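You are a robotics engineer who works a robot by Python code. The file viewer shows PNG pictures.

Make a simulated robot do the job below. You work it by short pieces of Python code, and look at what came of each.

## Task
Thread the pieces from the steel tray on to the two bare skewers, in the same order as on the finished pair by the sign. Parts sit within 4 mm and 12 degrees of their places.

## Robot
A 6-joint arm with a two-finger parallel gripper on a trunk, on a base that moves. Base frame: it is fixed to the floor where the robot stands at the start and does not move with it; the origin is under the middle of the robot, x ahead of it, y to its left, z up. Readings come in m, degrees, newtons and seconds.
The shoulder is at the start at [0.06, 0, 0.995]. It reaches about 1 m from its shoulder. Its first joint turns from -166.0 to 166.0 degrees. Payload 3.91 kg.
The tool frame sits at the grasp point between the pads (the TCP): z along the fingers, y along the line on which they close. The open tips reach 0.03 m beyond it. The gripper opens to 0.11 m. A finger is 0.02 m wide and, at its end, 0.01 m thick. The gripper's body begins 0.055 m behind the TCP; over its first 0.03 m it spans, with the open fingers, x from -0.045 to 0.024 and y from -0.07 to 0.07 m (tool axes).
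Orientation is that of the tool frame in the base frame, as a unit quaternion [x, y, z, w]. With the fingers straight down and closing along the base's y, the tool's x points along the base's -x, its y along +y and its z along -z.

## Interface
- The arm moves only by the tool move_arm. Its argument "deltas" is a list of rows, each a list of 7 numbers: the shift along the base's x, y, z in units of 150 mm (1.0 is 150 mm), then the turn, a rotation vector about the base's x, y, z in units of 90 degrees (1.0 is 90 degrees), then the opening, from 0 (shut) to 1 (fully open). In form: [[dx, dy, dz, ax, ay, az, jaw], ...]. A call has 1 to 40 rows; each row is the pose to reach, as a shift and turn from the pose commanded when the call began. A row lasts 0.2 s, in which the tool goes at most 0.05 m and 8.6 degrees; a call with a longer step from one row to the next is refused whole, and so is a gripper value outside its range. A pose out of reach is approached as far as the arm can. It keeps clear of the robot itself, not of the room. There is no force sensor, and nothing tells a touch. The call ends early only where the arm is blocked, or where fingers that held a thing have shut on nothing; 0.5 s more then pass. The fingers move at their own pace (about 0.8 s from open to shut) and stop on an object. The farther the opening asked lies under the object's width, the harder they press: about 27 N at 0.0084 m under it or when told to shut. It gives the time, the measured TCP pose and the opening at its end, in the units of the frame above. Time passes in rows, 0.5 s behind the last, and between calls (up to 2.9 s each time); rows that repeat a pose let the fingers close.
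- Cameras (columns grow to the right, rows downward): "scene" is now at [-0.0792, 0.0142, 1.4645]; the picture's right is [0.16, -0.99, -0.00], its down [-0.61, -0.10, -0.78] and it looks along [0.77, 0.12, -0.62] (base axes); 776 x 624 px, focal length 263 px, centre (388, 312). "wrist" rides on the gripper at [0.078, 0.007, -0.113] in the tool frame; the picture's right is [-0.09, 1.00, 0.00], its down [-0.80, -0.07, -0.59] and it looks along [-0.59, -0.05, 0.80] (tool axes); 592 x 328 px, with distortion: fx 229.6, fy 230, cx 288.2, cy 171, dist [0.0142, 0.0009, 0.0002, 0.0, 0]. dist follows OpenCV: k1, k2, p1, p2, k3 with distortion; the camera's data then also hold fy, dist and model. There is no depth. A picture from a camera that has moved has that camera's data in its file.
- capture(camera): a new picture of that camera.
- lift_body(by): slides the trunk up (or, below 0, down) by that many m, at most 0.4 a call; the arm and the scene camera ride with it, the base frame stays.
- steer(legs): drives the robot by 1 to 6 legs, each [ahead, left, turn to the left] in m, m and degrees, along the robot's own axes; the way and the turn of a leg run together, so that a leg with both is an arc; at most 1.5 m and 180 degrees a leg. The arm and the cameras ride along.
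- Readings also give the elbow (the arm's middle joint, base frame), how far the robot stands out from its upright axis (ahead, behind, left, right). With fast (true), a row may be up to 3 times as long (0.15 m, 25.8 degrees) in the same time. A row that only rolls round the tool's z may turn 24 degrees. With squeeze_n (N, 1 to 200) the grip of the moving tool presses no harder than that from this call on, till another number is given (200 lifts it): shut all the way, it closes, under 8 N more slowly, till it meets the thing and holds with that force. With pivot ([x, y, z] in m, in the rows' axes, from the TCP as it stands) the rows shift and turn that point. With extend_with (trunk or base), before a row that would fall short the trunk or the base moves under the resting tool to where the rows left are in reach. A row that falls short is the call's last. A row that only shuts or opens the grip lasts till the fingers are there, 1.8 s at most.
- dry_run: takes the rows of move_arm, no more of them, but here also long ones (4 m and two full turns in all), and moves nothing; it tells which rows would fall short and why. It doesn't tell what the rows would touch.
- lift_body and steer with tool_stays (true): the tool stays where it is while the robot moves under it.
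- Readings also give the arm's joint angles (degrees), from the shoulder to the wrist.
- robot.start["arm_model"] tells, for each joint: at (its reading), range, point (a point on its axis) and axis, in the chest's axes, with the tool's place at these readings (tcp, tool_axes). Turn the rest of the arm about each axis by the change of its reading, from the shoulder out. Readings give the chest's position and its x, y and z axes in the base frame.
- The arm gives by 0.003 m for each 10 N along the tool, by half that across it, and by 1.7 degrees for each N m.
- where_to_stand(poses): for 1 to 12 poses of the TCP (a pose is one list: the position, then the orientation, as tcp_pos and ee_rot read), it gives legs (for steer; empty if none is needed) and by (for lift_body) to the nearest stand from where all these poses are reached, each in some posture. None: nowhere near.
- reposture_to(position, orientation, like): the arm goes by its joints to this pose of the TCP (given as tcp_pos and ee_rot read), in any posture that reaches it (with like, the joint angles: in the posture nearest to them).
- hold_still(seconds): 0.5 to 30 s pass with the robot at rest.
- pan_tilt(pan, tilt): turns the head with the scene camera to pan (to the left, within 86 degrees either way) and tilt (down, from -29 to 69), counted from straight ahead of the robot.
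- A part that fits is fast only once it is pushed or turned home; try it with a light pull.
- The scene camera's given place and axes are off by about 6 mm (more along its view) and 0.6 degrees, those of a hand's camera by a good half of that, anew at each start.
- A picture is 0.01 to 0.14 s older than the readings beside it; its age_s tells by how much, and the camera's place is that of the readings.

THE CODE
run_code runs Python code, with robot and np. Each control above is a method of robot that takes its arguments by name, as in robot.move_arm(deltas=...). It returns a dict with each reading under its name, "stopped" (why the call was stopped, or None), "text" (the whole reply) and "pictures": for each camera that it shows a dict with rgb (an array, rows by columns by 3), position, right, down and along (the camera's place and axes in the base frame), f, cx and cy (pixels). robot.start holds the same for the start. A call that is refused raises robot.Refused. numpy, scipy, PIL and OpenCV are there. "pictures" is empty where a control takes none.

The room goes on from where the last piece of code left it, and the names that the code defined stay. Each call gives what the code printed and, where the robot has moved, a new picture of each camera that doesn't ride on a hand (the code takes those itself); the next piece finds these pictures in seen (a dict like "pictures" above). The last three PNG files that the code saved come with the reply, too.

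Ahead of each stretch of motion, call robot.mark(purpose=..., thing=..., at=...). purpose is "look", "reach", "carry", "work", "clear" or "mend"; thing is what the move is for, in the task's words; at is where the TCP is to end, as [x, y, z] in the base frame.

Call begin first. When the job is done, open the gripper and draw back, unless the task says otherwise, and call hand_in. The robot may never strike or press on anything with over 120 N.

Request:
begin()

```text
The code runs in /workdir/runs/start0.
t: 0.0
tcp_pos: [0.5008, -0.0843, 0.9956]
ee_rot: [-0.001, 1.0, 0.0, 0.0]
grip_width: 0.1099
joint angles: [2.5, 25.7, 0.0, 90.3, 0.0, 64.0, -2.5]
elbow: [0.2029, -0.0069, 1.4034]
trunk travel left (down, up): [-0.41, 0.13]
robot x, y, heading: [-0.0032, 0.0006, 0.2]
stands out: [0.547, 0.28, 0.28, 0.28]
chest position: [0.0009, -0.0004, 0.9942]
chest axes: [[1.0, 0.0, -0.0009], [0.0, 1.0, 0.0001], [0.0009, -0.0001, 1.0]]
head pan, tilt: [9.1, 38.5]
at 0 s; pictures: scene
```

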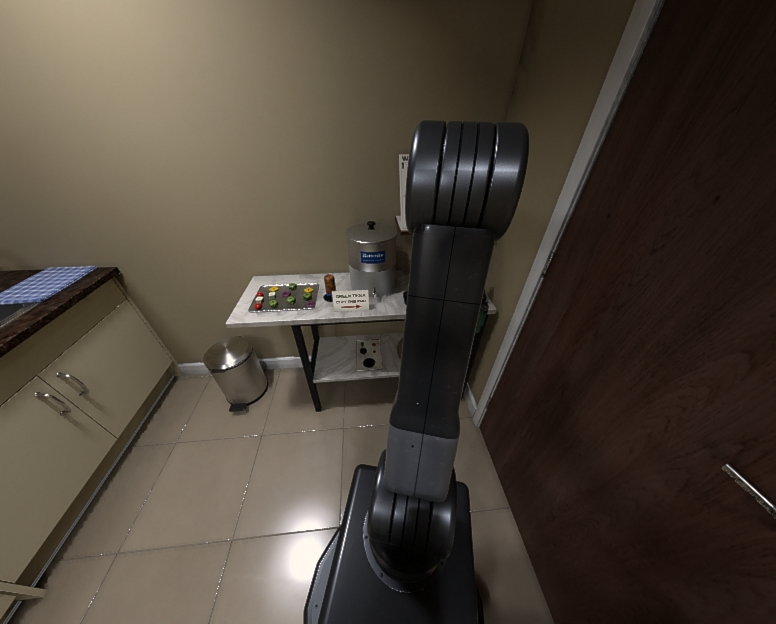

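```python
import numpy as np, cv2
from PIL import Image
print(robot.start.keys())
print(robot.start['arm_model'])
def save(p,name,box=None,s=1):
    im=Image.fromarray(p['rgb'])
    if box: im=im.crop(box)
    if s!=1: im=im.resize((int(im.width*s),int(im.height*s)),Image.LANCZOS)
    im.save(name)
r=robot.capture(camera='scene'); ps=r['pictures']['scene']
print({k:v for k,v in ps.items() if k!='rgb'})
save(ps,'a.png',(210,200,510,420),4)
r=robot.capture(camera='wrist'); pw=r['pictures']['wrist']
print({k:v for k,v in pw.items() if k!='rgb'})
save(pw,'b.png',None,2)
print(r['text'])
```

```text
dict_keys(['stopped', 'text', 't', 'tcp_pos', 'ee_rot', 'grip_width', 'joint angles', 'elbow', 'trunk travel left (down, up)', 'robot x, y, heading', 'stands out', 'chest position', 'chest axes', 'head pan, tilt', 'pictures', 'arm_model'])
{'at': [2.46, 25.73, 0.0, 90.27, -0.01, 64.0, -2.46], 'range': [[-164.0, 164.0], [-84.0, 118.0], [0.0, 0.0], [2.0, 152.0], [-164.0, 164.0], [-115.0, 115.0], [-172.0, 172.0]], 'point': [[0.0593, 0.0001, -0.1798], [0.0591, 0.0001, 0.0002], [0.115, -0.0023, 0.1164], [0.2002, -0.0059, 0.4094], [0.2819, -0.0094, 0.314], [0.499, -0.0839, 0.2069], [0.4991, -0.0839, 0.1369]], 'axis': [[0.0009, -0.0001, -1.0], [0.043, 0.9991, -0.0001], [0.0, 0.0, 0.0], [0.043, 0.9991, -0.0001], [0.8984, -0.0387, -0.4375], [0.0429, 0.9991, -0.0002], [0.0009, -0.0002, -1.0]], 'slides': [False, False, False, False, False, False, False], 'tcp': [0.4992, -0.084, 0.0019], 'tool_axes': [[-1.0, -0.0001, -0.0009], [-0.0001, 1.0, -0.0002], [0.0009, -0.0002, -1.0]]}
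{'position': array([-0.0792,  0.0142,  1.4645]), 'right': array([ 1.583e-01, -9.874e-01, -3.000e-04]), 'down': array([-0.6147, -0.0983, -0.7826]), 'along': array([ 0.7727,  0.1241, -0.6225]), 'f': 263.3, 'cx': 388.0, 'cy': 312.0, 'age_s': 0.113}
{'position': array([ 0.4234, -0.0779,  1.1093]), 'right': array([8.610e-02, 9.963e-01, 6.000e-04]), 'down': array([ 0.8012, -0.0695,  0.5944]), 'along': array([ 0.5922, -0.0507, -0.8042]), 'f': 229.6, 'cx': 288.2, 'cy': 171.0, 'fy': 230.0, 'dist': array([0.0142, 0.0009, 0.0002, 0.    , 0.    ]), 'model': 'radial', 'age_s': 0.114}
taken
at 0 s; pictures: a.png, b.png
```

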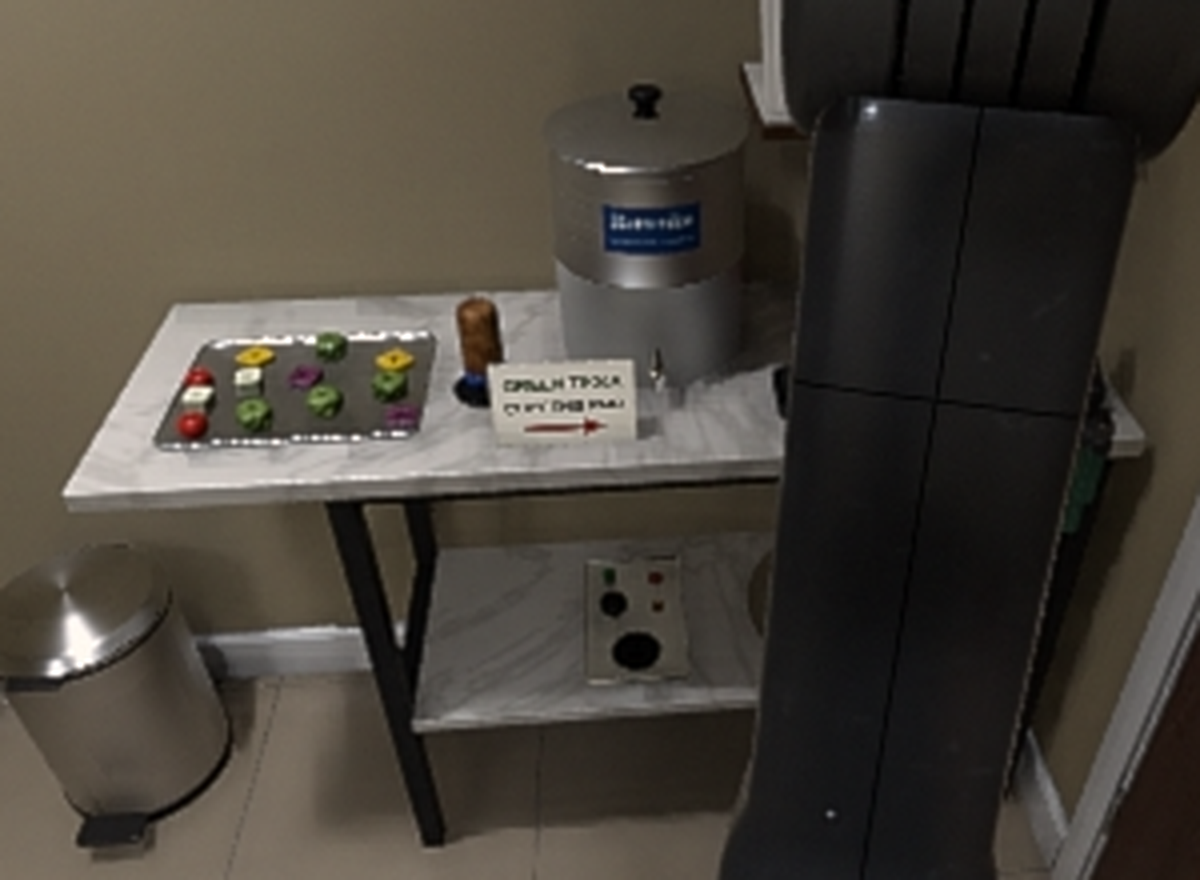

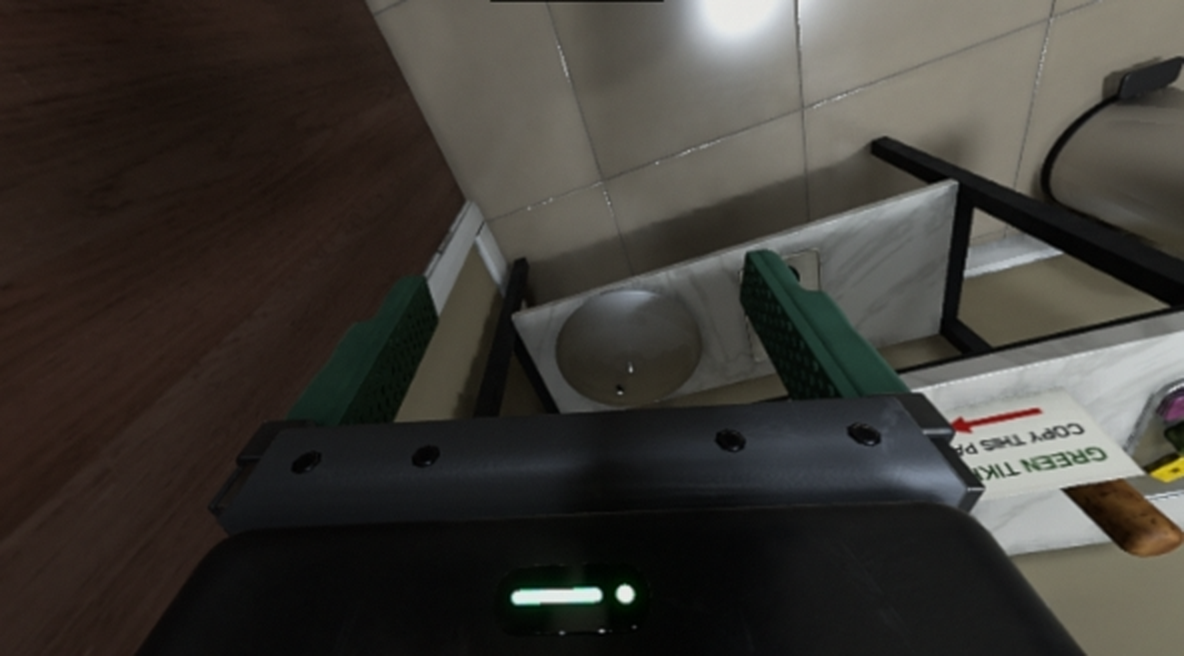

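```python
from scipy.spatial.transform import Rotation as Rot
def ray(p,u,v):
    x=(u-p['cx'])/p['f']; y=(v-p['cy'])/p.get('fy',p['f'])
    if 'dist' in p:
        K=np.array([[p['f'],0,p['cx']],[0,p['fy'],p['cy']],[0,0,1]])
        x,y=cv2.undistortPoints(np.array([[[u,v]]],float),K,np.array(p['dist']))[0,0]
    d=np.array(p['along'])+x*np.array(p['right'])+y*np.array(p['down'])
    return np.array(p['position']),d/np.linalg.norm(d)
def onz(p,u,v,z):
    o,d=ray(p,u,v); return o+d*(z-o[2])/d[2]
def proj(p,X):
    X=np.atleast_2d(X)-p['position']
    x=X@p['right']/(X@p['along']); y=X@p['down']/(X@p['along'])
    if 'dist' in p:
        k1,k2,p1,p2,k3=p['dist']; r2=x*x+y*y; f=1+k1*r2+k2*r2**2+k3*r2**3
        x,y=x*f+2*p1*x*y+p2*(r2+2*x*x), y*f+p1*(r2+2*y*y)+2*p2*x*y
    return np.c_[p['cx']+p['f']*x,p['cy']+p.get('fy',p['f'])*y]
def tri(obs):
    A=np.zeros((3,3));b=np.zeros(3)
    for p,u,v in obs:
        o,d=ray(p,u,v);M=np.eye(3)-np.outer(d,d);A+=M;b+=M@o
    X=np.linalg.solve(A,b)
    return X,[np.round(proj(p,X)[0]-[u,v],1) for p,u,v in obs]
np.set_printoptions(precision=4,suppress=True)
print(onz(ps,318.5,411,0),onz(ps,461,398,0), onz(pw,438,73,0), onz(pw,260,131,0))
print(tri([(ps,210+606/4,200+426/4),(pw,951/2,425/2)]))
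print(tri([(ps,210+526/4,200+428/4),(pw,1041/2,411/2)]))
print(tri([(ps,210+478/4,200+301/4),(pw,1160/2,540/2)]))
for z in (0.7,0.75,0.8):
    print(z,[onz(ps,210+u/4,200+v/4,z) for u,v in [(65,495),(175,305),(1143,436),(155,447),(418,436),(438,333),(205,343)]])
print(onz(ps,475,425,0),onz(ps,553,622,0),onz(ps,178,376,0),onz(ps,30,590,0))
```

```text
[0.7193 0.5698 0.    ] [ 0.9477 -0.2889  0.    ] [0.7487 0.5773 0.    ] [ 0.9641 -0.2746  0.    ]
(array([0.8009, 0.2718, 0.7766]), [array([-0., -1.]), array([-0.8, -2. ])])
(array([0.7959, 0.361 , 0.7678]), [array([-0. , -1.1]), array([-1.1, -2.4])])
(array([0.8803, 0.4308, 0.8654]), [array([-0. ,  0.2]), array([0.2, 0.6])])
0.7 [array([0.6746, 0.859 , 0.7   ]), array([1.0695, 0.9636, 0.7   ]), array([ 0.9728, -0.3332,  0.7   ]), array([0.7689, 0.8092, 0.7   ]), array([0.8373, 0.5137, 0.7   ]), array([1.0578, 0.5719, 0.7   ]), array([0.9851, 0.8698, 0.7   ])]
0.75 [array([0.6253, 0.8038, 0.75  ]), array([0.9944, 0.9015, 0.75  ]), array([ 0.904 , -0.3105,  0.75  ]), array([0.7134, 0.7572, 0.75  ]), array([0.7774, 0.481 , 0.75  ]), array([0.9835, 0.5354, 0.75  ]), array([0.9155, 0.8139, 0.75  ])]
0.8 [array([0.576 , 0.7485, 0.8   ]), array([0.9192, 0.8394, 0.8   ]), array([ 0.8352, -0.2877,  0.8   ]), array([0.658 , 0.7052, 0.8   ]), array([0.7175, 0.4484, 0.8   ]), array([0.9091, 0.4989, 0.8   ]), array([0.8459, 0.7579, 0.8   ])]
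[ 0.7783 -0.3592  0.    ] [ 0.0613 -0.5647  0.    ] [0.8167 1.6143 0.    ] [-0.1718  1.3922  0.    ]
at 0 s; pictures: none, as the robot has not moved
```

```python
from scipy.spatial.transform import Slerp
S={'r':robot.start,'jaw':1.0}
S['p']=np.array(robot.start['tcp_pos']);S['R']=Rot.from_quat(robot.start['ee_rot'])
def sync(r):
    S['r']=r;S['p']=np.array(r['tcp_pos']);S['R']=Rot.from_quat(r['ee_rot'])
def brief(r):
    print('t',r['t'],'stopped',r['stopped'],'tcp',r['tcp_pos'],'q',r['ee_rot'],'w',r['grip_width'],'j',r['joint angles'])
RD=Rot.from_quat([0,1,0,0])
def mkrows(wps,step=0.04,ang=7.5):
    # wps: (pos,Rot,jaw[,step]); straight pieces from the commanded pose
    p0,R0,j0=S['p'],S['R'],S['jaw'];rows=[];pa,Ra,ja=p0,R0,j0
    for w in wps:
        pb=np.array(w[0],float) if w[0] is not None else pa;Rb=w[1] if w[1] is not None else Ra;jb=w[2] if w[2] is not None else ja
        st=w[3] if len(w)>3 else step
        rv=(Rb*Ra.inv()).as_rotvec()
        n=int(max(1,np.ceil(np.linalg.norm(pb-pa)/st-1e-6),np.ceil(np.degrees(np.linalg.norm(rv))/ang)))
        for i in range(1,n+1):
            t=i/n;p=pa+(pb-pa)*t;R=Rot.from_rotvec(rv*t)*Ra
            rows.append(list((p-p0)/0.15)+list((R*R0.inv()).as_rotvec()/(np.pi/2))+[float(ja+(jb-ja)*t)])
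        pa,Ra,ja=pb,Rb,jb
    return [[float(x) for x in r] for r in rows],(pa,Ra,ja)
def go(wps,step=0.04,ang=7.5,**kw):
    rows,end=mkrows(wps,step,ang)
    r=robot.move_arm(deltas=rows,**kw)
    S['r']=r;S['p'],S['R'],S['jaw']=end
    if r['stopped'] or np.linalg.norm(np.array(r['tcp_pos'])-end[0])>0.01:
        print('!!',r['text']);sync(r)
    brief(r);return r
tgt=[0.42,0.30,1.02]
robot.mark(purpose='reach',thing='pieces on the steel tray',at=tgt)
r=go([(tgt,Rot.from_euler('z',15,degrees=True)*RD,0.6)])
print(r['text'],r['pictures'].keys())
ps1=robot.capture(camera='scene')['pictures']['scene']
save(ps1,'a.png',(330,130,530,350),5)
```

```text
t 3.1 stopped None tcp [0.4197, 0.3013, 1.0196] q [-0.131, 0.991, -0.002, 0.0] w 0.0658 j [-48.0, 26.4, 0.0, 84.9, -0.1, 68.9, 33.0]
t: 3.1
tcp_pos: [0.4197, 0.3013, 1.0196]
ee_rot: [-0.131, 0.991, -0.002, 0.0]
grip_width: 0.0658
joint angles: [-48.0, 26.4, 0.0, 84.9, -0.1, 68.9, 33.0]
elbow: [0.1596, 0.1094, 1.4036]
joints allow a turn about the tool's z of: [140.0, -200.0]
trunk travel left (down, up): [-0.41, 0.13]
robot x, y, heading: [-0.0032, 0.0006, 0.2]
stands out: [0.469, 0.28, 0.4, 0.28]
chest position: [0.0008, 0.0006, 0.9944]
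chest axes: [[1.0, 0.0, -0.0005], [0.0, 1.0, -0.001], [0.0005, 0.001, 1.0]]
head pan, tilt: [9.1, 38.5] dict_keys([])
at 3 s; pictures: scene, a.png
```

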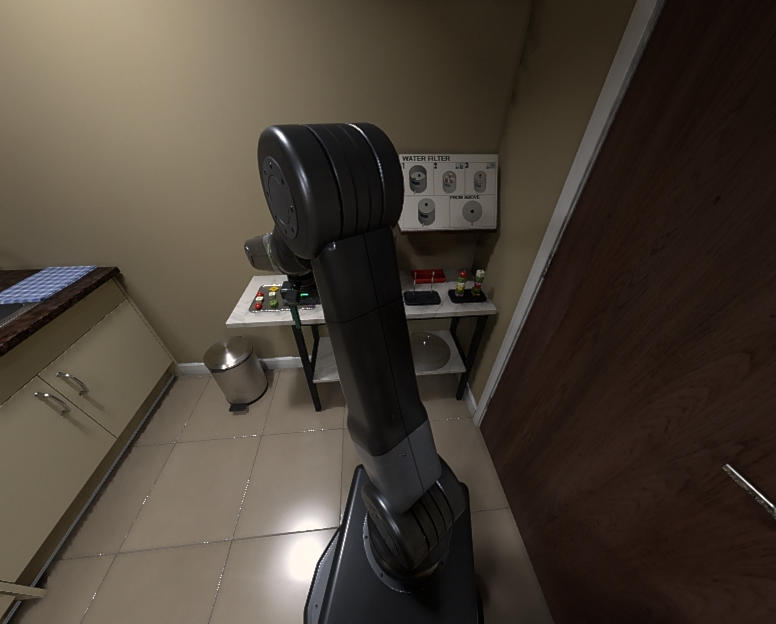

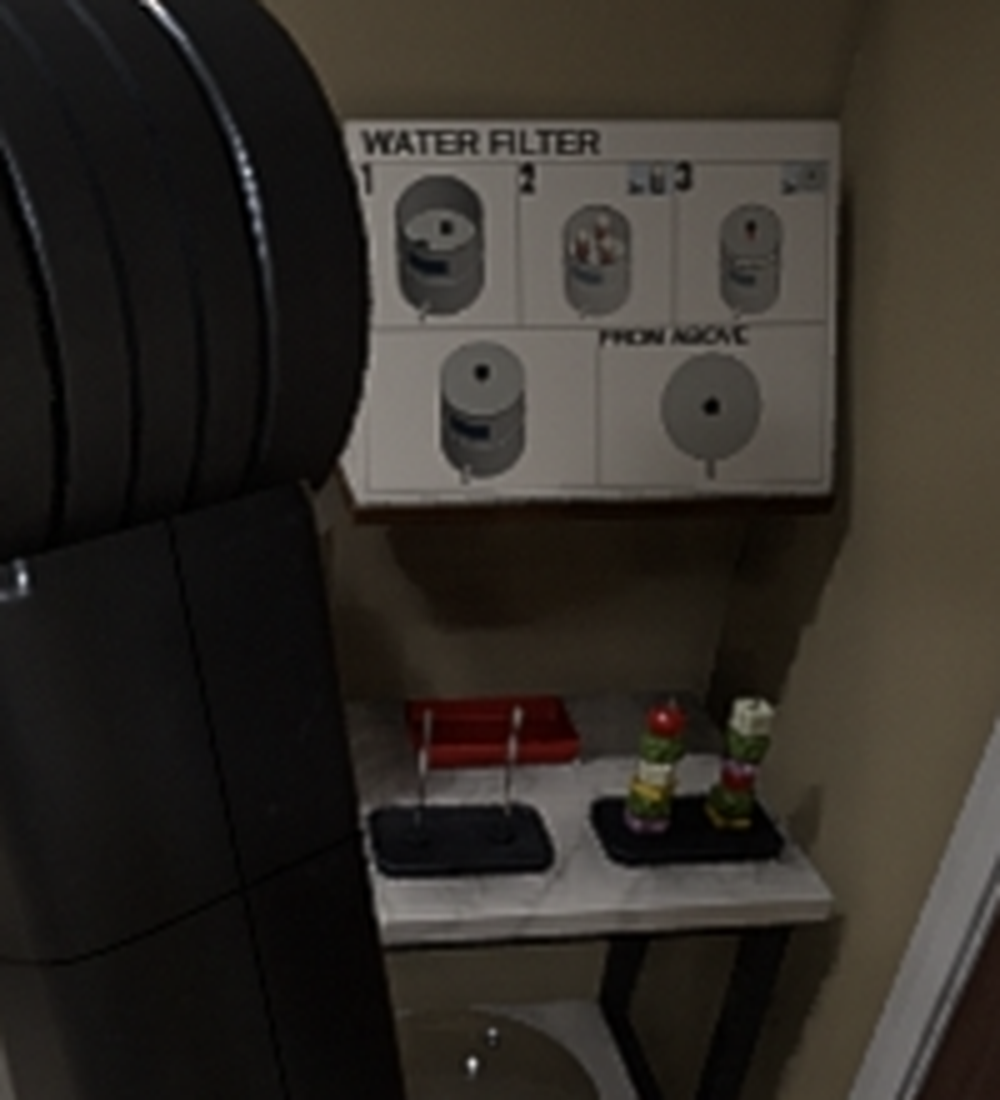

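```python
def cap(cam,n=1):
    ims=[]
    for i in range(n):
        p=robot.capture(camera=cam)['pictures'][cam];ims.append(p['rgb'].astype(float))
    p=dict(p);p['rgb']=np.clip(np.mean(ims,0)+0.5,0,255).astype(np.uint8);p['sd']=np.std(ims,0).mean()
    p['tcp']=np.array(S['r']['tcp_pos']);p['q']=np.array(S['r']['ee_rot']);p['w']=S['r']['grip_width']
    return p
def save(p,name,box=None,s=1,g=1.0,pts=None):
    a=p['rgb']
    if g!=1: a=(255*(a/255.)**g).astype(np.uint8)
    im=Image.fromarray(a)
    if box: im=im.crop(box)
    else: box=(0,0)
    if s!=1: im=im.resize((int(im.width*s),int(im.height*s)),Image.BICUBIC)
    if pts is not None:
        a=np.array(im)
        for u,v in pts: cv2.circle(a,(int(round((u+0.5-box[0])*s)),int(round((v+0.5-box[1])*s))),2,(0,255,255),-1)
        im=Image.fromarray(a)
    im.save(name)
ps1=cap('scene',6);print(ps1['sd'])
save(ps1,'a.png',(400,255,500,320),12,0.7)
U=np.array([np.cos(np.radians(14)),np.sin(np.radians(14)),0]);W=np.array([-U[1],U[0],0]);Z=np.array([0,0,1.])
for n,(u,v) in dict(s1=(420,835),s2=(505,832),f1=(648,828),f2=(729,825),c=(830,898),e=(383,920)).items():
    X=onz(ps1,330+u/5-.5,130+v/5-.5,0.76 if n[0] in 'sf' else 0.745);print(n,X,X@U,X@W)
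pw1=cap('wrist',4);save(pw1,'b.png',None,2,0.8)
```

```text
0.6645173384061771
s1 [0.9281 0.057  0.76  ] 0.9143337566497217 -0.1692228011988297
s2 [ 0.9456 -0.0208  0.76  ] 0.9124894025647031 -0.2489266969571815
f1 [ 0.9735 -0.1527  0.76  ] 0.9076822391111989 -0.3836690889785241
f2 [ 0.9907 -0.228   0.76  ] 0.9061175577075524 -0.460925810412518
c [ 0.9106 -0.3109  0.745 ] 0.8082959835083876 -0.5219814894736083
e [0.8159 0.079  0.745 ] 0.8107657532098882 -0.12074279815254924
at 3 s; pictures: a.png, b.png
```

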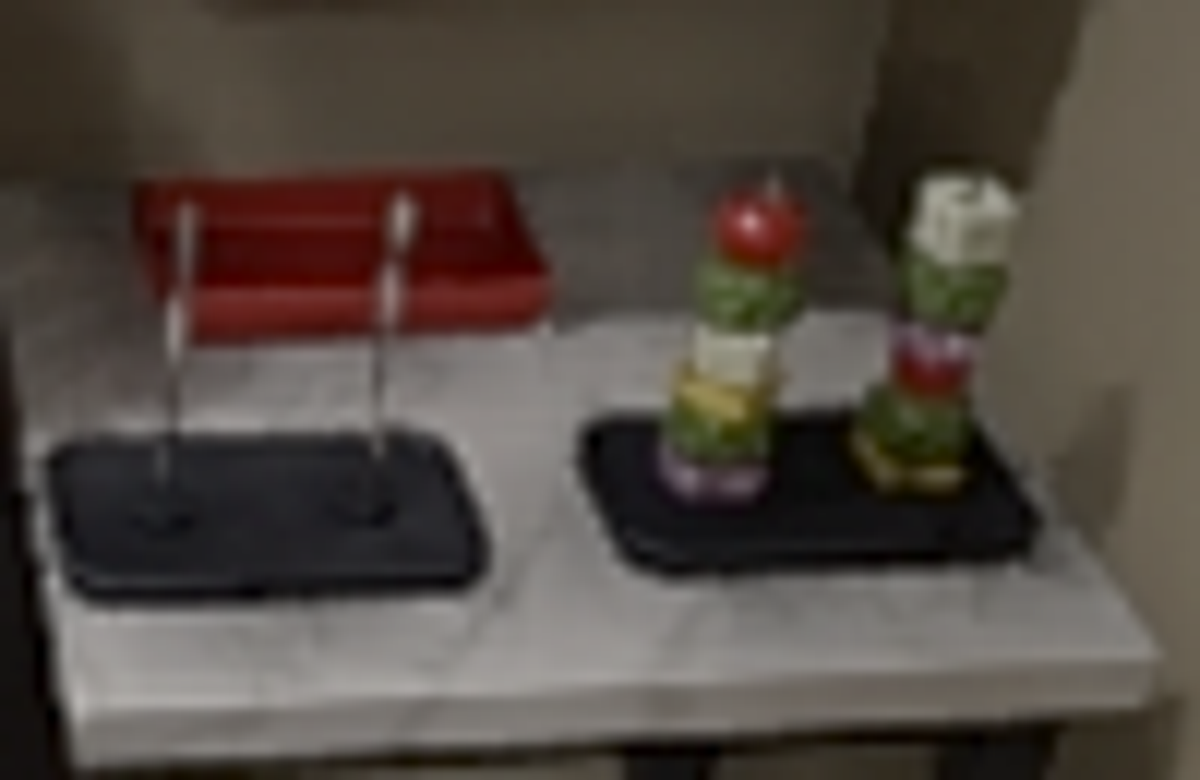

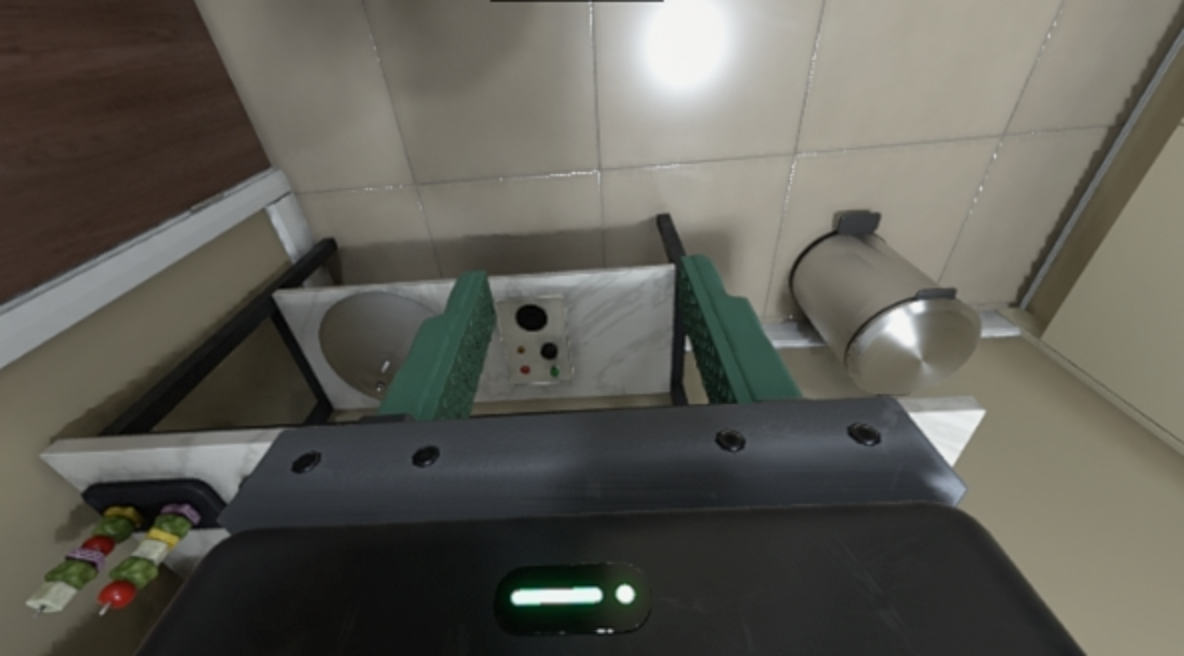

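```python
def rect(p,z,u0,u1,w0,w1,res=0.0005,g=0.8):
    us=np.arange(u1,u0,-res);ws=np.arange(w1,w0,-res)
    uu,ww=np.meshgrid(us,ws,indexing='ij')
    X=uu[...,None]*U+ww[...,None]*W+z*Z
    px=proj(p,X.reshape(-1,3)).reshape(len(us),len(ws),2).astype(np.float32)
    a=cv2.remap(p['rgb'],px[...,0],px[...,1],cv2.INTER_CUBIC)
    return (255*(a/255.)**g).astype(np.uint8)
Image.fromarray(rect(ps,0.757,0.78,1.2,0.0,0.65)).save('a.png')
save(pw1,'b.png',(0,230,130,320),9,0.7)
AM=robot.start['arm_model'];q0=np.array(AM['at']);PT=np.array(AM['point']);AX=np.array(AM['axis']);RG=np.array(AM['range'])
def fk(q,pts=False):
    R=np.eye(3);t=np.zeros(3);P=[]
    for i in range(7):
        P.append(R@PT[i]+t)
        if i==2: continue
        Ri=Rot.from_rotvec(AX[i]/np.linalg.norm(AX[i])*np.radians(q[i]-q0[i])).as_matrix()
        t=t+R@(PT[i]-Ri@PT[i]);R=R@Ri
    out=(R@np.array(AM['tcp'])+t, R@np.array(AM['tool_axes']).T)
    return out+(P,) if pts else out
print(fk(S['r']['joint angles'])[0]+S['r']['chest position'])
def uw(X): return np.array([X@U,X@W,X[2]])
def xy(u,w,z): return u*U+w*W+z*Z
# finished tips / table corners by two cameras
for n,a,b in [('tipL',(400+772/12-.5,255+178/12-.5),(101/2,615/2)),('cornerR',(400+1155/12-.5,255+655/12-.5),(40/2,455/2)),('cornerL',(210+65/4-.5,200+495/4-.5),(985/2,410/2))]:
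    X,e=tri([(ps1,*a),(pw1,*b)]);print(n,uw(X),e)
```

```text
[0.4183 0.301  1.02  ]
tipL [ 0.9357 -0.3922  0.883 ] [array([-0.1, -0.5]), array([ 0.2, -1.1])]
cornerR [ 0.8335 -0.5385  0.7268] [array([ 0. , -0.4]), array([ 0.3, -0.7])]
cornerL [0.8114 0.6375 0.7462] [array([-0.2, -0.5]), array([-0.6, -0.9])]
at 3 s; pictures: a.png, b.png
```

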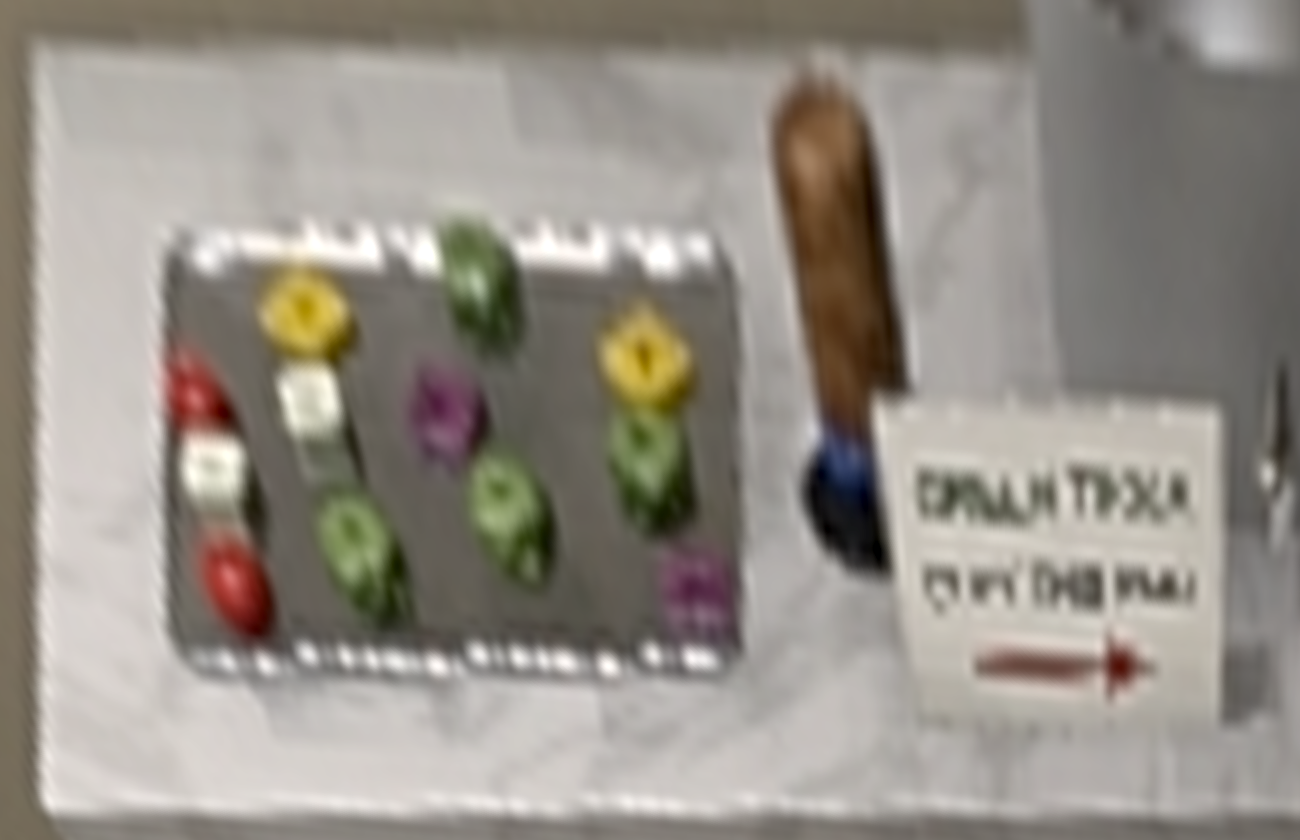

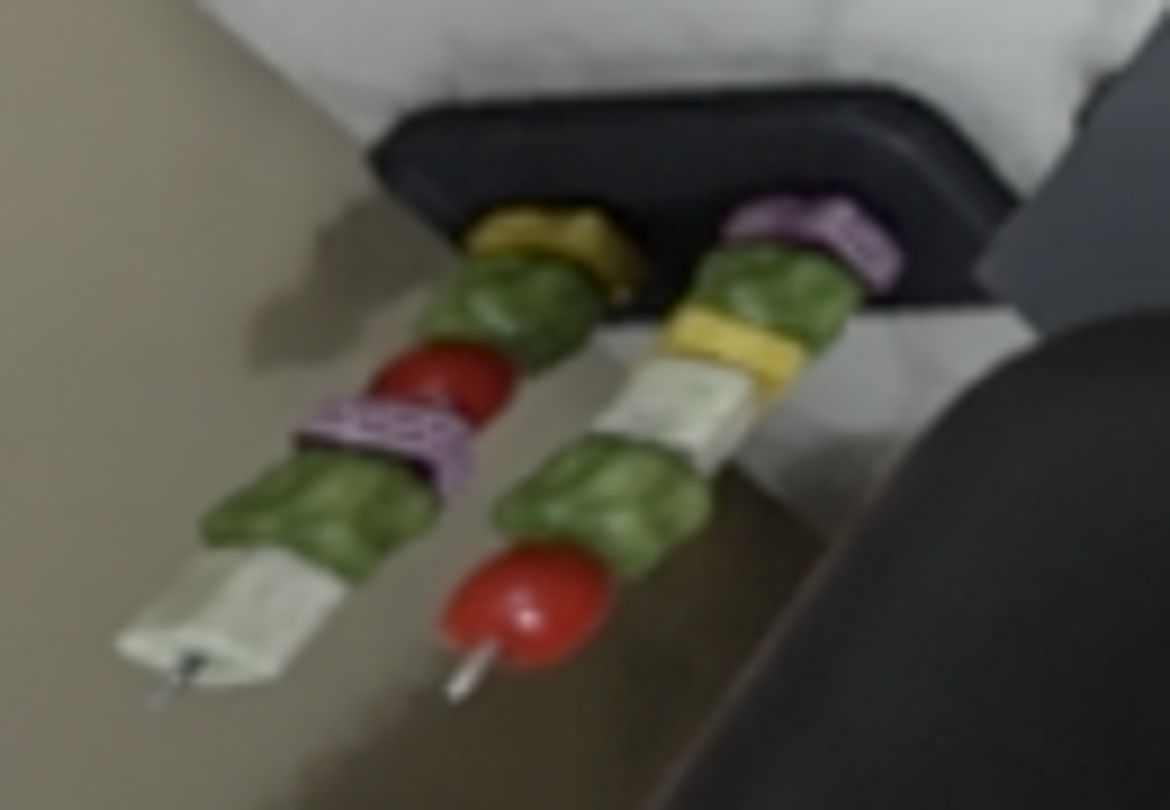

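```python
from scipy.optimize import least_squares
def RT(psi,th=40):
    psi,th=np.radians([psi,th]);h=np.cos(psi)*U+np.sin(psi)*W
    z=np.sin(th)*h-np.cos(th)*Z;x=np.cos(th)*h+np.sin(th)*Z
    return Rot.from_matrix(np.c_[x,np.cross(z,x),z])
idx=[0,1,3,4,5,6]
def ik(p,R,cp,cR,qi):
    pc=cR.T@(p-cp);Rc=cR.T@R.as_matrix()
    def f(x):
        q=np.zeros(7);q[idx]=x;a,b=fk(q)
        return np.r_[(a-pc)*5,Rot.from_matrix(b@Rc.T).as_rotvec()]
    s=least_squares(f,np.array(qi,float)[idx],method='lm');q=np.zeros(7);q[idx]=s.x
    return q,np.linalg.norm(s.fun)
cR=np.c_[U,W,Z]
for su,sw,sz in [(0.42,0.0,0.994),(0.45,-0.08,0.994),(0.45,-0.08,0.9),(0.45,-0.08,1.1)]:
    print('stand',su,sw,sz)
    for n,u,w,z,psi in [('s1',.92,-.17,.78,-25),('s1',.92,-.17,.93,-25),('s2',.92,-.25,.78,-25),('s2',.92,-.25,.93,-25),('s2',.92,-.25,.93,-35),('O2',.905,.3,.76,0),('Y1',1.04,.5,.76,-45),('Y1',1.04,.5,.76,35),('Y2',1.02,.33,.76,-45),('T1',1.0,.55,.76,0),('G1',1.055,.41,.76,0)]:
        q,e=ik(xy(u,w,z),RT(psi),xy(su,sw,sz),cR,[-20,30,0,90,20,40,-150]);print(n,psi,np.round(q),round(e,3))
```

```text
stand 0.42 0.0 0.994
s1 -25 [  10.   51.    0.  112.   25.  -24. -191.] 0.0
s1 -25 [  29.   27.    0.  113. -188.    1.    5.] 0.042
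s2 -25 [  21.   52.    0.  109.    7.  -21. -183.] 0.0
s2 -25 [  22.   30.    0.  110.   -5.    0. -173.] 0.03
s2 -35 [  37.   30.    0.  110. -175.   -0.   -6.] 0.02
O2 0 [ -45.   55.    0.   93.   94.  -27. -237.] 0.0
Y1 -45 [-56.  87.   0.  27. -40.  79. -67.] 0.0
Y1 35 [ -41.   70.    0.   72. -106.    4.  -69.] 0.0
Y2 -45 [-47.  69.   0.  71. -52.  55. -51.] 0.0
T1 0 [-58.  75.   0.  57. -58.  40. -79.] 0.0
G1 0 [-44.  68.   0.  76. -80.  27. -64.] 0.0
stand 0.45 -0.08 0.994
s1 -25 [  -3.   50.    0.  117.   38.  -29. -192.] 0.0
s1 -25 [  18.   23.    0.  126. -155.   10.  -19.] 0.0
s2 -25 [  10.   51.    0.  117.   20.  -28. -187.] 0.0
s2 -25 [  30.   24.    0.  116.  158.    1. -342.] 0.056
s2 -35 [  28.   26.    0.  123. -150.   10.  -24.] 0.0
O2 0 [ -53.   57.    0.   86.  107.  -32. -245.] 0.0
Y1 -45 [-61. 102.   0.  -8. -39.  95. -75.] 0.041
Y1 35 [ -53.   73.    0.   62.  -60.   13. -107.] 0.0
Y2 -45 [-54.  73.   0.  61. -45.  63. -53.] 0.0
T1 0 [-64.  82.   0.  40. -49.  50. -86.] 0.0
G1 0 [-52.  72.   0.  66. -66.  34. -73.] 0.0
stand 0.45 -0.08 0.9
s1 -25 [   4.   31.    0.  114.   80.  -13. -243.] 0.0
s1 -25 [   1.   10.    0.  124.  -62.   17. -101.] 0.0
s2 -25 [  15.   32.    0.  112.   59.   -7. -231.] 0.0
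s2 -25 [  12.   13.    0.  119.  -41.   12. -130.] 0.0
s2 -35 [  11.   13.    0.  120.  -60.   17. -103.] 0.0
O2 0 [-56.  47.   0. 105. -86.  32. -46.] 0.0
Y1 -45 [-61.  95.   0.  -8. -39. 101. -80.] 0.029
Y1 35 [ -55.   64.    0.   60.  -37.   21. -130.] 0.0
Y2 -45 [-54.  64.   0.  62. -43.  69. -59.] 0.0
T1 0 [-64.  73.   0.  41. -45.  55. -93.] 0.0
G1 0 [-53.  63.   0.  67. -56.  38. -85.] 0.0
stand 0.45 -0.08 1.1
s1 -25 [  -5.   70.    0.  113.   28.  -43. -178.] 0.0
s1 -25 [  -1.   41.    0.  116.   50.  -22. -208.] 0.0
s2 -25 [  10.   70.    0.  112.   15.  -42. -179.] 0.0
s2 -25 [  11.   42.    0.  117.   27.  -20. -195.] 0.0
s2 -35 [  11.   42.    0.  112.   55.  -19. -215.] 0.0
O2 0 [ -55.   71.    0.   80.   95.  -32. -228.] 0.0
Y1 -45 [-61. 110.   0.  -8. -38.  87. -71.] 0.1
Y1 35 [-50.  85.   0.  57. -95.   9. -74.] 0.0
Y2 -45 [-54.  84.   0.  56. -48.  58. -48.] 0.0
T1 0 [-64.  93.   0.  33. -52.  47. -82.] 0.0
G1 0 [-51.  83.   0.  61. -77.  31. -62.] 0.0
at 3 s; pictures: none, as the robot has not moved
```

```python
for su,sw,sz in [(0.45,0.0,0.80),(0.45,0.0,0.72),(0.45,-0.04,0.72),(0.45,0.0,0.65)]:
    print('stand',su,sw,sz)
    for n,u,w,z,psi in [('s1',.92,-.17,.78,-30),('s1',.92,-.17,.93,-30),('s2',.92,-.25,.78,-30),('s2',.92,-.25,.93,-30),('mid',.85,.05,.95,-20),('O2',.905,.3,.76,0),('Y1',1.04,.5,.76,-45),('Y1',1.04,.5,.76,35),('Y2',1.02,.33,.76,-45),('T1',1.0,.55,.76,0),('G1',1.055,.41,.76,0)]:
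        q,e=ik(xy(u,w,z),RT(psi),xy(su,sw,sz),cR,[-20,10,0,90,-30,40,-130]);P=fk(q,True)[2];print(n,psi,np.round(q),round(e,3),'elbow',np.round(P[3]+[su,sw,sz],2))
```

```text
stand 0.45 0.0 0.8
s1 -30 [  29.   19.    0.  122. -142.    1.  -37.] 0.0 elbow [ 0.59 -0.04  1.22]
s1 -30 [   9.    4.    0.  106.  -25.   34. -142.] 0.0 elbow [0.49 0.   1.23]
s2 -30 [  27.   23.    0.  118.  -60.    1. -118.] 0.028 elbow [ 0.62 -0.05  1.22]
s2 -30 [  21.    8.    0.   99.  -10.   33. -165.] 0.0 elbow [ 0.52 -0.    1.23]
mid -20 [ -36.   -8.    0.  115.  -40.   55. -106.] 0.0 elbow [ 0.42 -0.06  1.22]
O2 0 [-51.  30.   0. 113. -75.  31. -64.] 0.0 elbow [0.62 0.13 1.2 ]
Y1 -45 [-58.  69.   0.  32. -39.  89. -73.] 0.0 elbow [0.72 0.32 1.  ]
Y1 35 [ -51.   50.    0.   70.  -26.   23. -143.] 0.0 elbow [0.7  0.23 1.12]
Y2 -45 [-50.  49.   0.  74. -44.  68. -64.] 0.0 elbow [0.7  0.23 1.12]
T1 0 [-61.  57.   0.  59. -45.  52. -94.] 0.0 elbow [0.67 0.29 1.08]
G1 0 [-49.  48.   0.  77. -52.  38. -94.] 0.0 elbow [0.7  0.22 1.12]
stand 0.45 0.0 0.72
s1 -30 [  10.   10.    0.  116.  -38.   21. -128.] 0.0 elbow [ 0.53 -0.    1.15]
s1 -30 [   8.    0.    0.   95.  -19.   48. -150.] 0.0 elbow [0.46 0.01 1.15]
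s2 -30 [  22.   14.    0.  108.  -16.   20. -158.] 0.0 elbow [ 0.56 -0.02  1.15]
s2 -30 [  21.    5.    0.   89.   -8.   47. -168.] 0.0 elbow [0.5  0.   1.15]
mid -20 [ -36.  -11.    0.  103.  -35.   67. -115.] 0.0 elbow [ 0.41 -0.08  1.13]
O2 0 [-54.  22.   0. 107. -55.  39. -86.] 0.0 elbow [0.58 0.09 1.14]
Y1 -45 [-57.  67.   0.  25. -39.  97. -79.] 0.0 elbow [0.71 0.32 0.94]
Y1 35 [ -51.   44.    0.   65.  -19.   33. -152.] 0.0 elbow [0.68 0.21 1.06]
Y2 -45 [-50.  44.   0.  69. -41.  76. -71.] 0.0 elbow [0.68 0.2  1.06]
T1 0 [ -61.   52.    0.   53.  -41.   60. -102.] 0.0 elbow [0.66 0.27 1.02]
G1 0 [ -49.   43.    0.   72.  -43.   46. -105.] 0.0 elbow [0.67 0.19 1.07]
stand 0.45 -0.04 0.72
s1 -30 [   4.    8.    0.  118.  -46.   23. -116.] 0.0 elbow [ 0.52 -0.04  1.15]
s1 -30 [   1.   -1.    0.   97.  -24.   50. -141.] 0.0 elbow [ 0.45 -0.04  1.15]
s2 -30 [  16.   11.    0.  112.  -28.   20. -143.] 0.0 elbow [ 0.54 -0.05  1.15]
s2 -30 [  15.    2.    0.   92.  -13.   47. -159.] 0.0 elbow [ 0.48 -0.03  1.15]
mid -20 [ -43.   -8.    0.  101.  -38.   71. -109.] 0.0 elbow [ 0.43 -0.11  1.14]
O2 0 [-57.  25.   0. 101. -53.  43. -86.] 0.0 elbow [0.58 0.08 1.13]
Y1 -45 [-59.  81.   0.  -5. -41. 110. -89.] 0.0 elbow [0.72 0.32 0.84]
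Y1 35 [ -53.   48.    0.   58.  -20.   37. -150.] 0.0 elbow [0.68 0.19 1.04]
Y2 -45 [-53.  48.   0.  62. -40.  80. -72.] 0.0 elbow [0.68 0.19 1.05]
T1 0 [ -63.   58.    0.   43.  -39.   64. -104.] 0.0 elbow [0.66 0.26 0.99]
G1 0 [ -52.   46.    0.   65.  -41.   50. -106.] 0.0 elbow [0.68 0.18 1.05]
stand 0.45 0.0 0.65
s1 -30 [   9.    4.    0.  106.  -25.   34. -142.] 0.0 elbow [0.49 0.   1.08]
s1 -30 [   8.   -0.    0.   84.  -16.   59. -154.] 0.0 elbow [0.46 0.01 1.08]
s2 -30 [  21.    8.    0.   99.  -10.   33. -165.] 0.0 elbow [ 0.52 -0.    1.08]
s2 -30 [  21.    4.    0.   79.   -7.   58. -170.] 0.0 elbow [0.49 0.01 1.08]
mid -20 [ -37.  -10.    0.   91.  -33.   77. -122.] 0.0 elbow [ 0.41 -0.08  1.06]
O2 0 [-55.  17.   0.  99. -45.  49. -99.] 0.0 elbow [0.55 0.06 1.08]
Y1 -45 [-57.  68.   0.  11. -41. 106. -88.] 0.0 elbow [0.71 0.32 0.86]
Y1 35 [ -51.   41.    0.   58.  -15.   43. -156.] 0.0 elbow [0.66 0.19 1.01]
Y2 -45 [-50.  41.   0.  62. -40.  83. -77.] 0.0 elbow [0.67 0.19 1.01]
T1 0 [ -61.   50.    0.   46.  -38.   67. -109.] 0.0 elbow [0.65 0.26 0.96]
G1 0 [ -50.   39.    0.   65.  -37.   54. -114.] 0.0 elbow [0.66 0.18 1.01]
at 3 s; pictures: none, as the robot has not moved
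```

```python
robot.mark(purpose='reach',thing='pieces on the steel tray',at=list(map(float,xy(0.87,0.28,1.02))))
r=robot.steer(legs=[[0.453,0.033,13.8]]);sync(r);print(r['text'])
ps2=cap('scene',4);pw2=cap('wrist',4)
save(pw2,'b.png',None,2,0.8)
print(uw(np.array(r['chest position'])),uw(S['p']))
```

```text
t: 5.9
tcp_pos: [0.7802, 0.478, 1.0204]
ee_rot: [-0.248, 0.969, -0.002, 0.0]
grip_width: 0.0658
joint angles: [-48.1, 26.3, 0.0, 85.0, -0.1, 68.9, 33.1]
elbow: [0.5713, 0.2286, 1.4017]
trunk travel left (down, up): [-0.41, 0.13]
robot x, y, heading: [0.448, 0.083, 13.7]
stands out: [0.469, 0.28, 0.4, 0.28]
chest position: [0.445, 0.0883, 0.9944]
chest axes: [[0.9717, 0.2362, -0.0001], [-0.2362, 0.9717, -0.001], [-0.0002, 0.001, 1.0]]
head pan, tilt: [9.1, 38.5]
[ 0.4531 -0.022   0.9944] [0.8727 0.2751 1.0204]
at 6 s; pictures: scene, b.png
```

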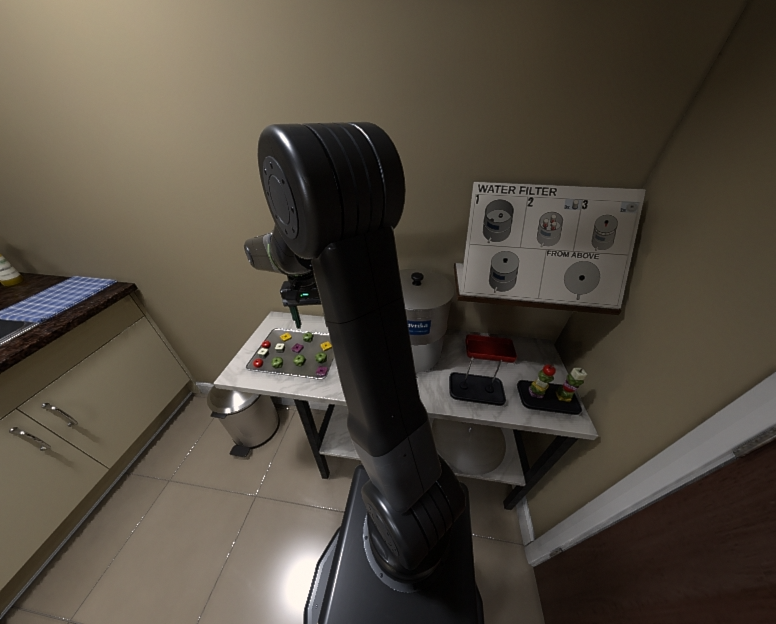

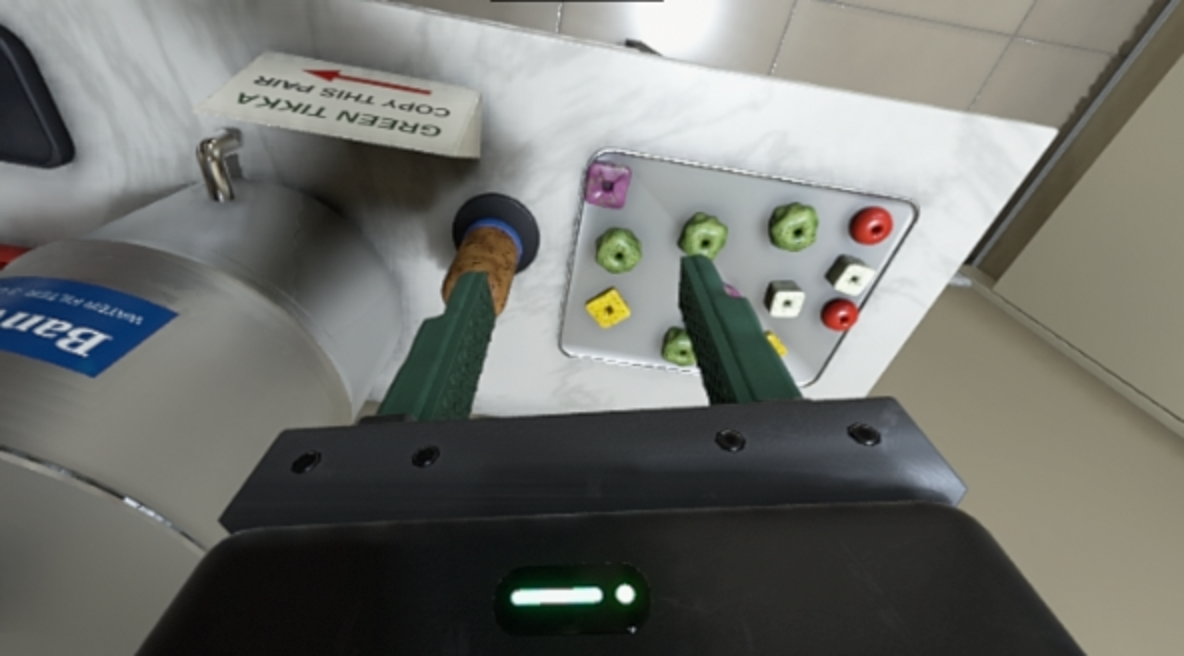

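```python
save(ps2,'a.png',(440,325,600,425),8,0.7)
save(pw2,'b.png',(270,60,470,200),6,0.9)
save(ps2,'c.png',(240,320,340,385),12,0.8)
```

```text
at 6 s; pictures: a.png, b.png, c.png
```

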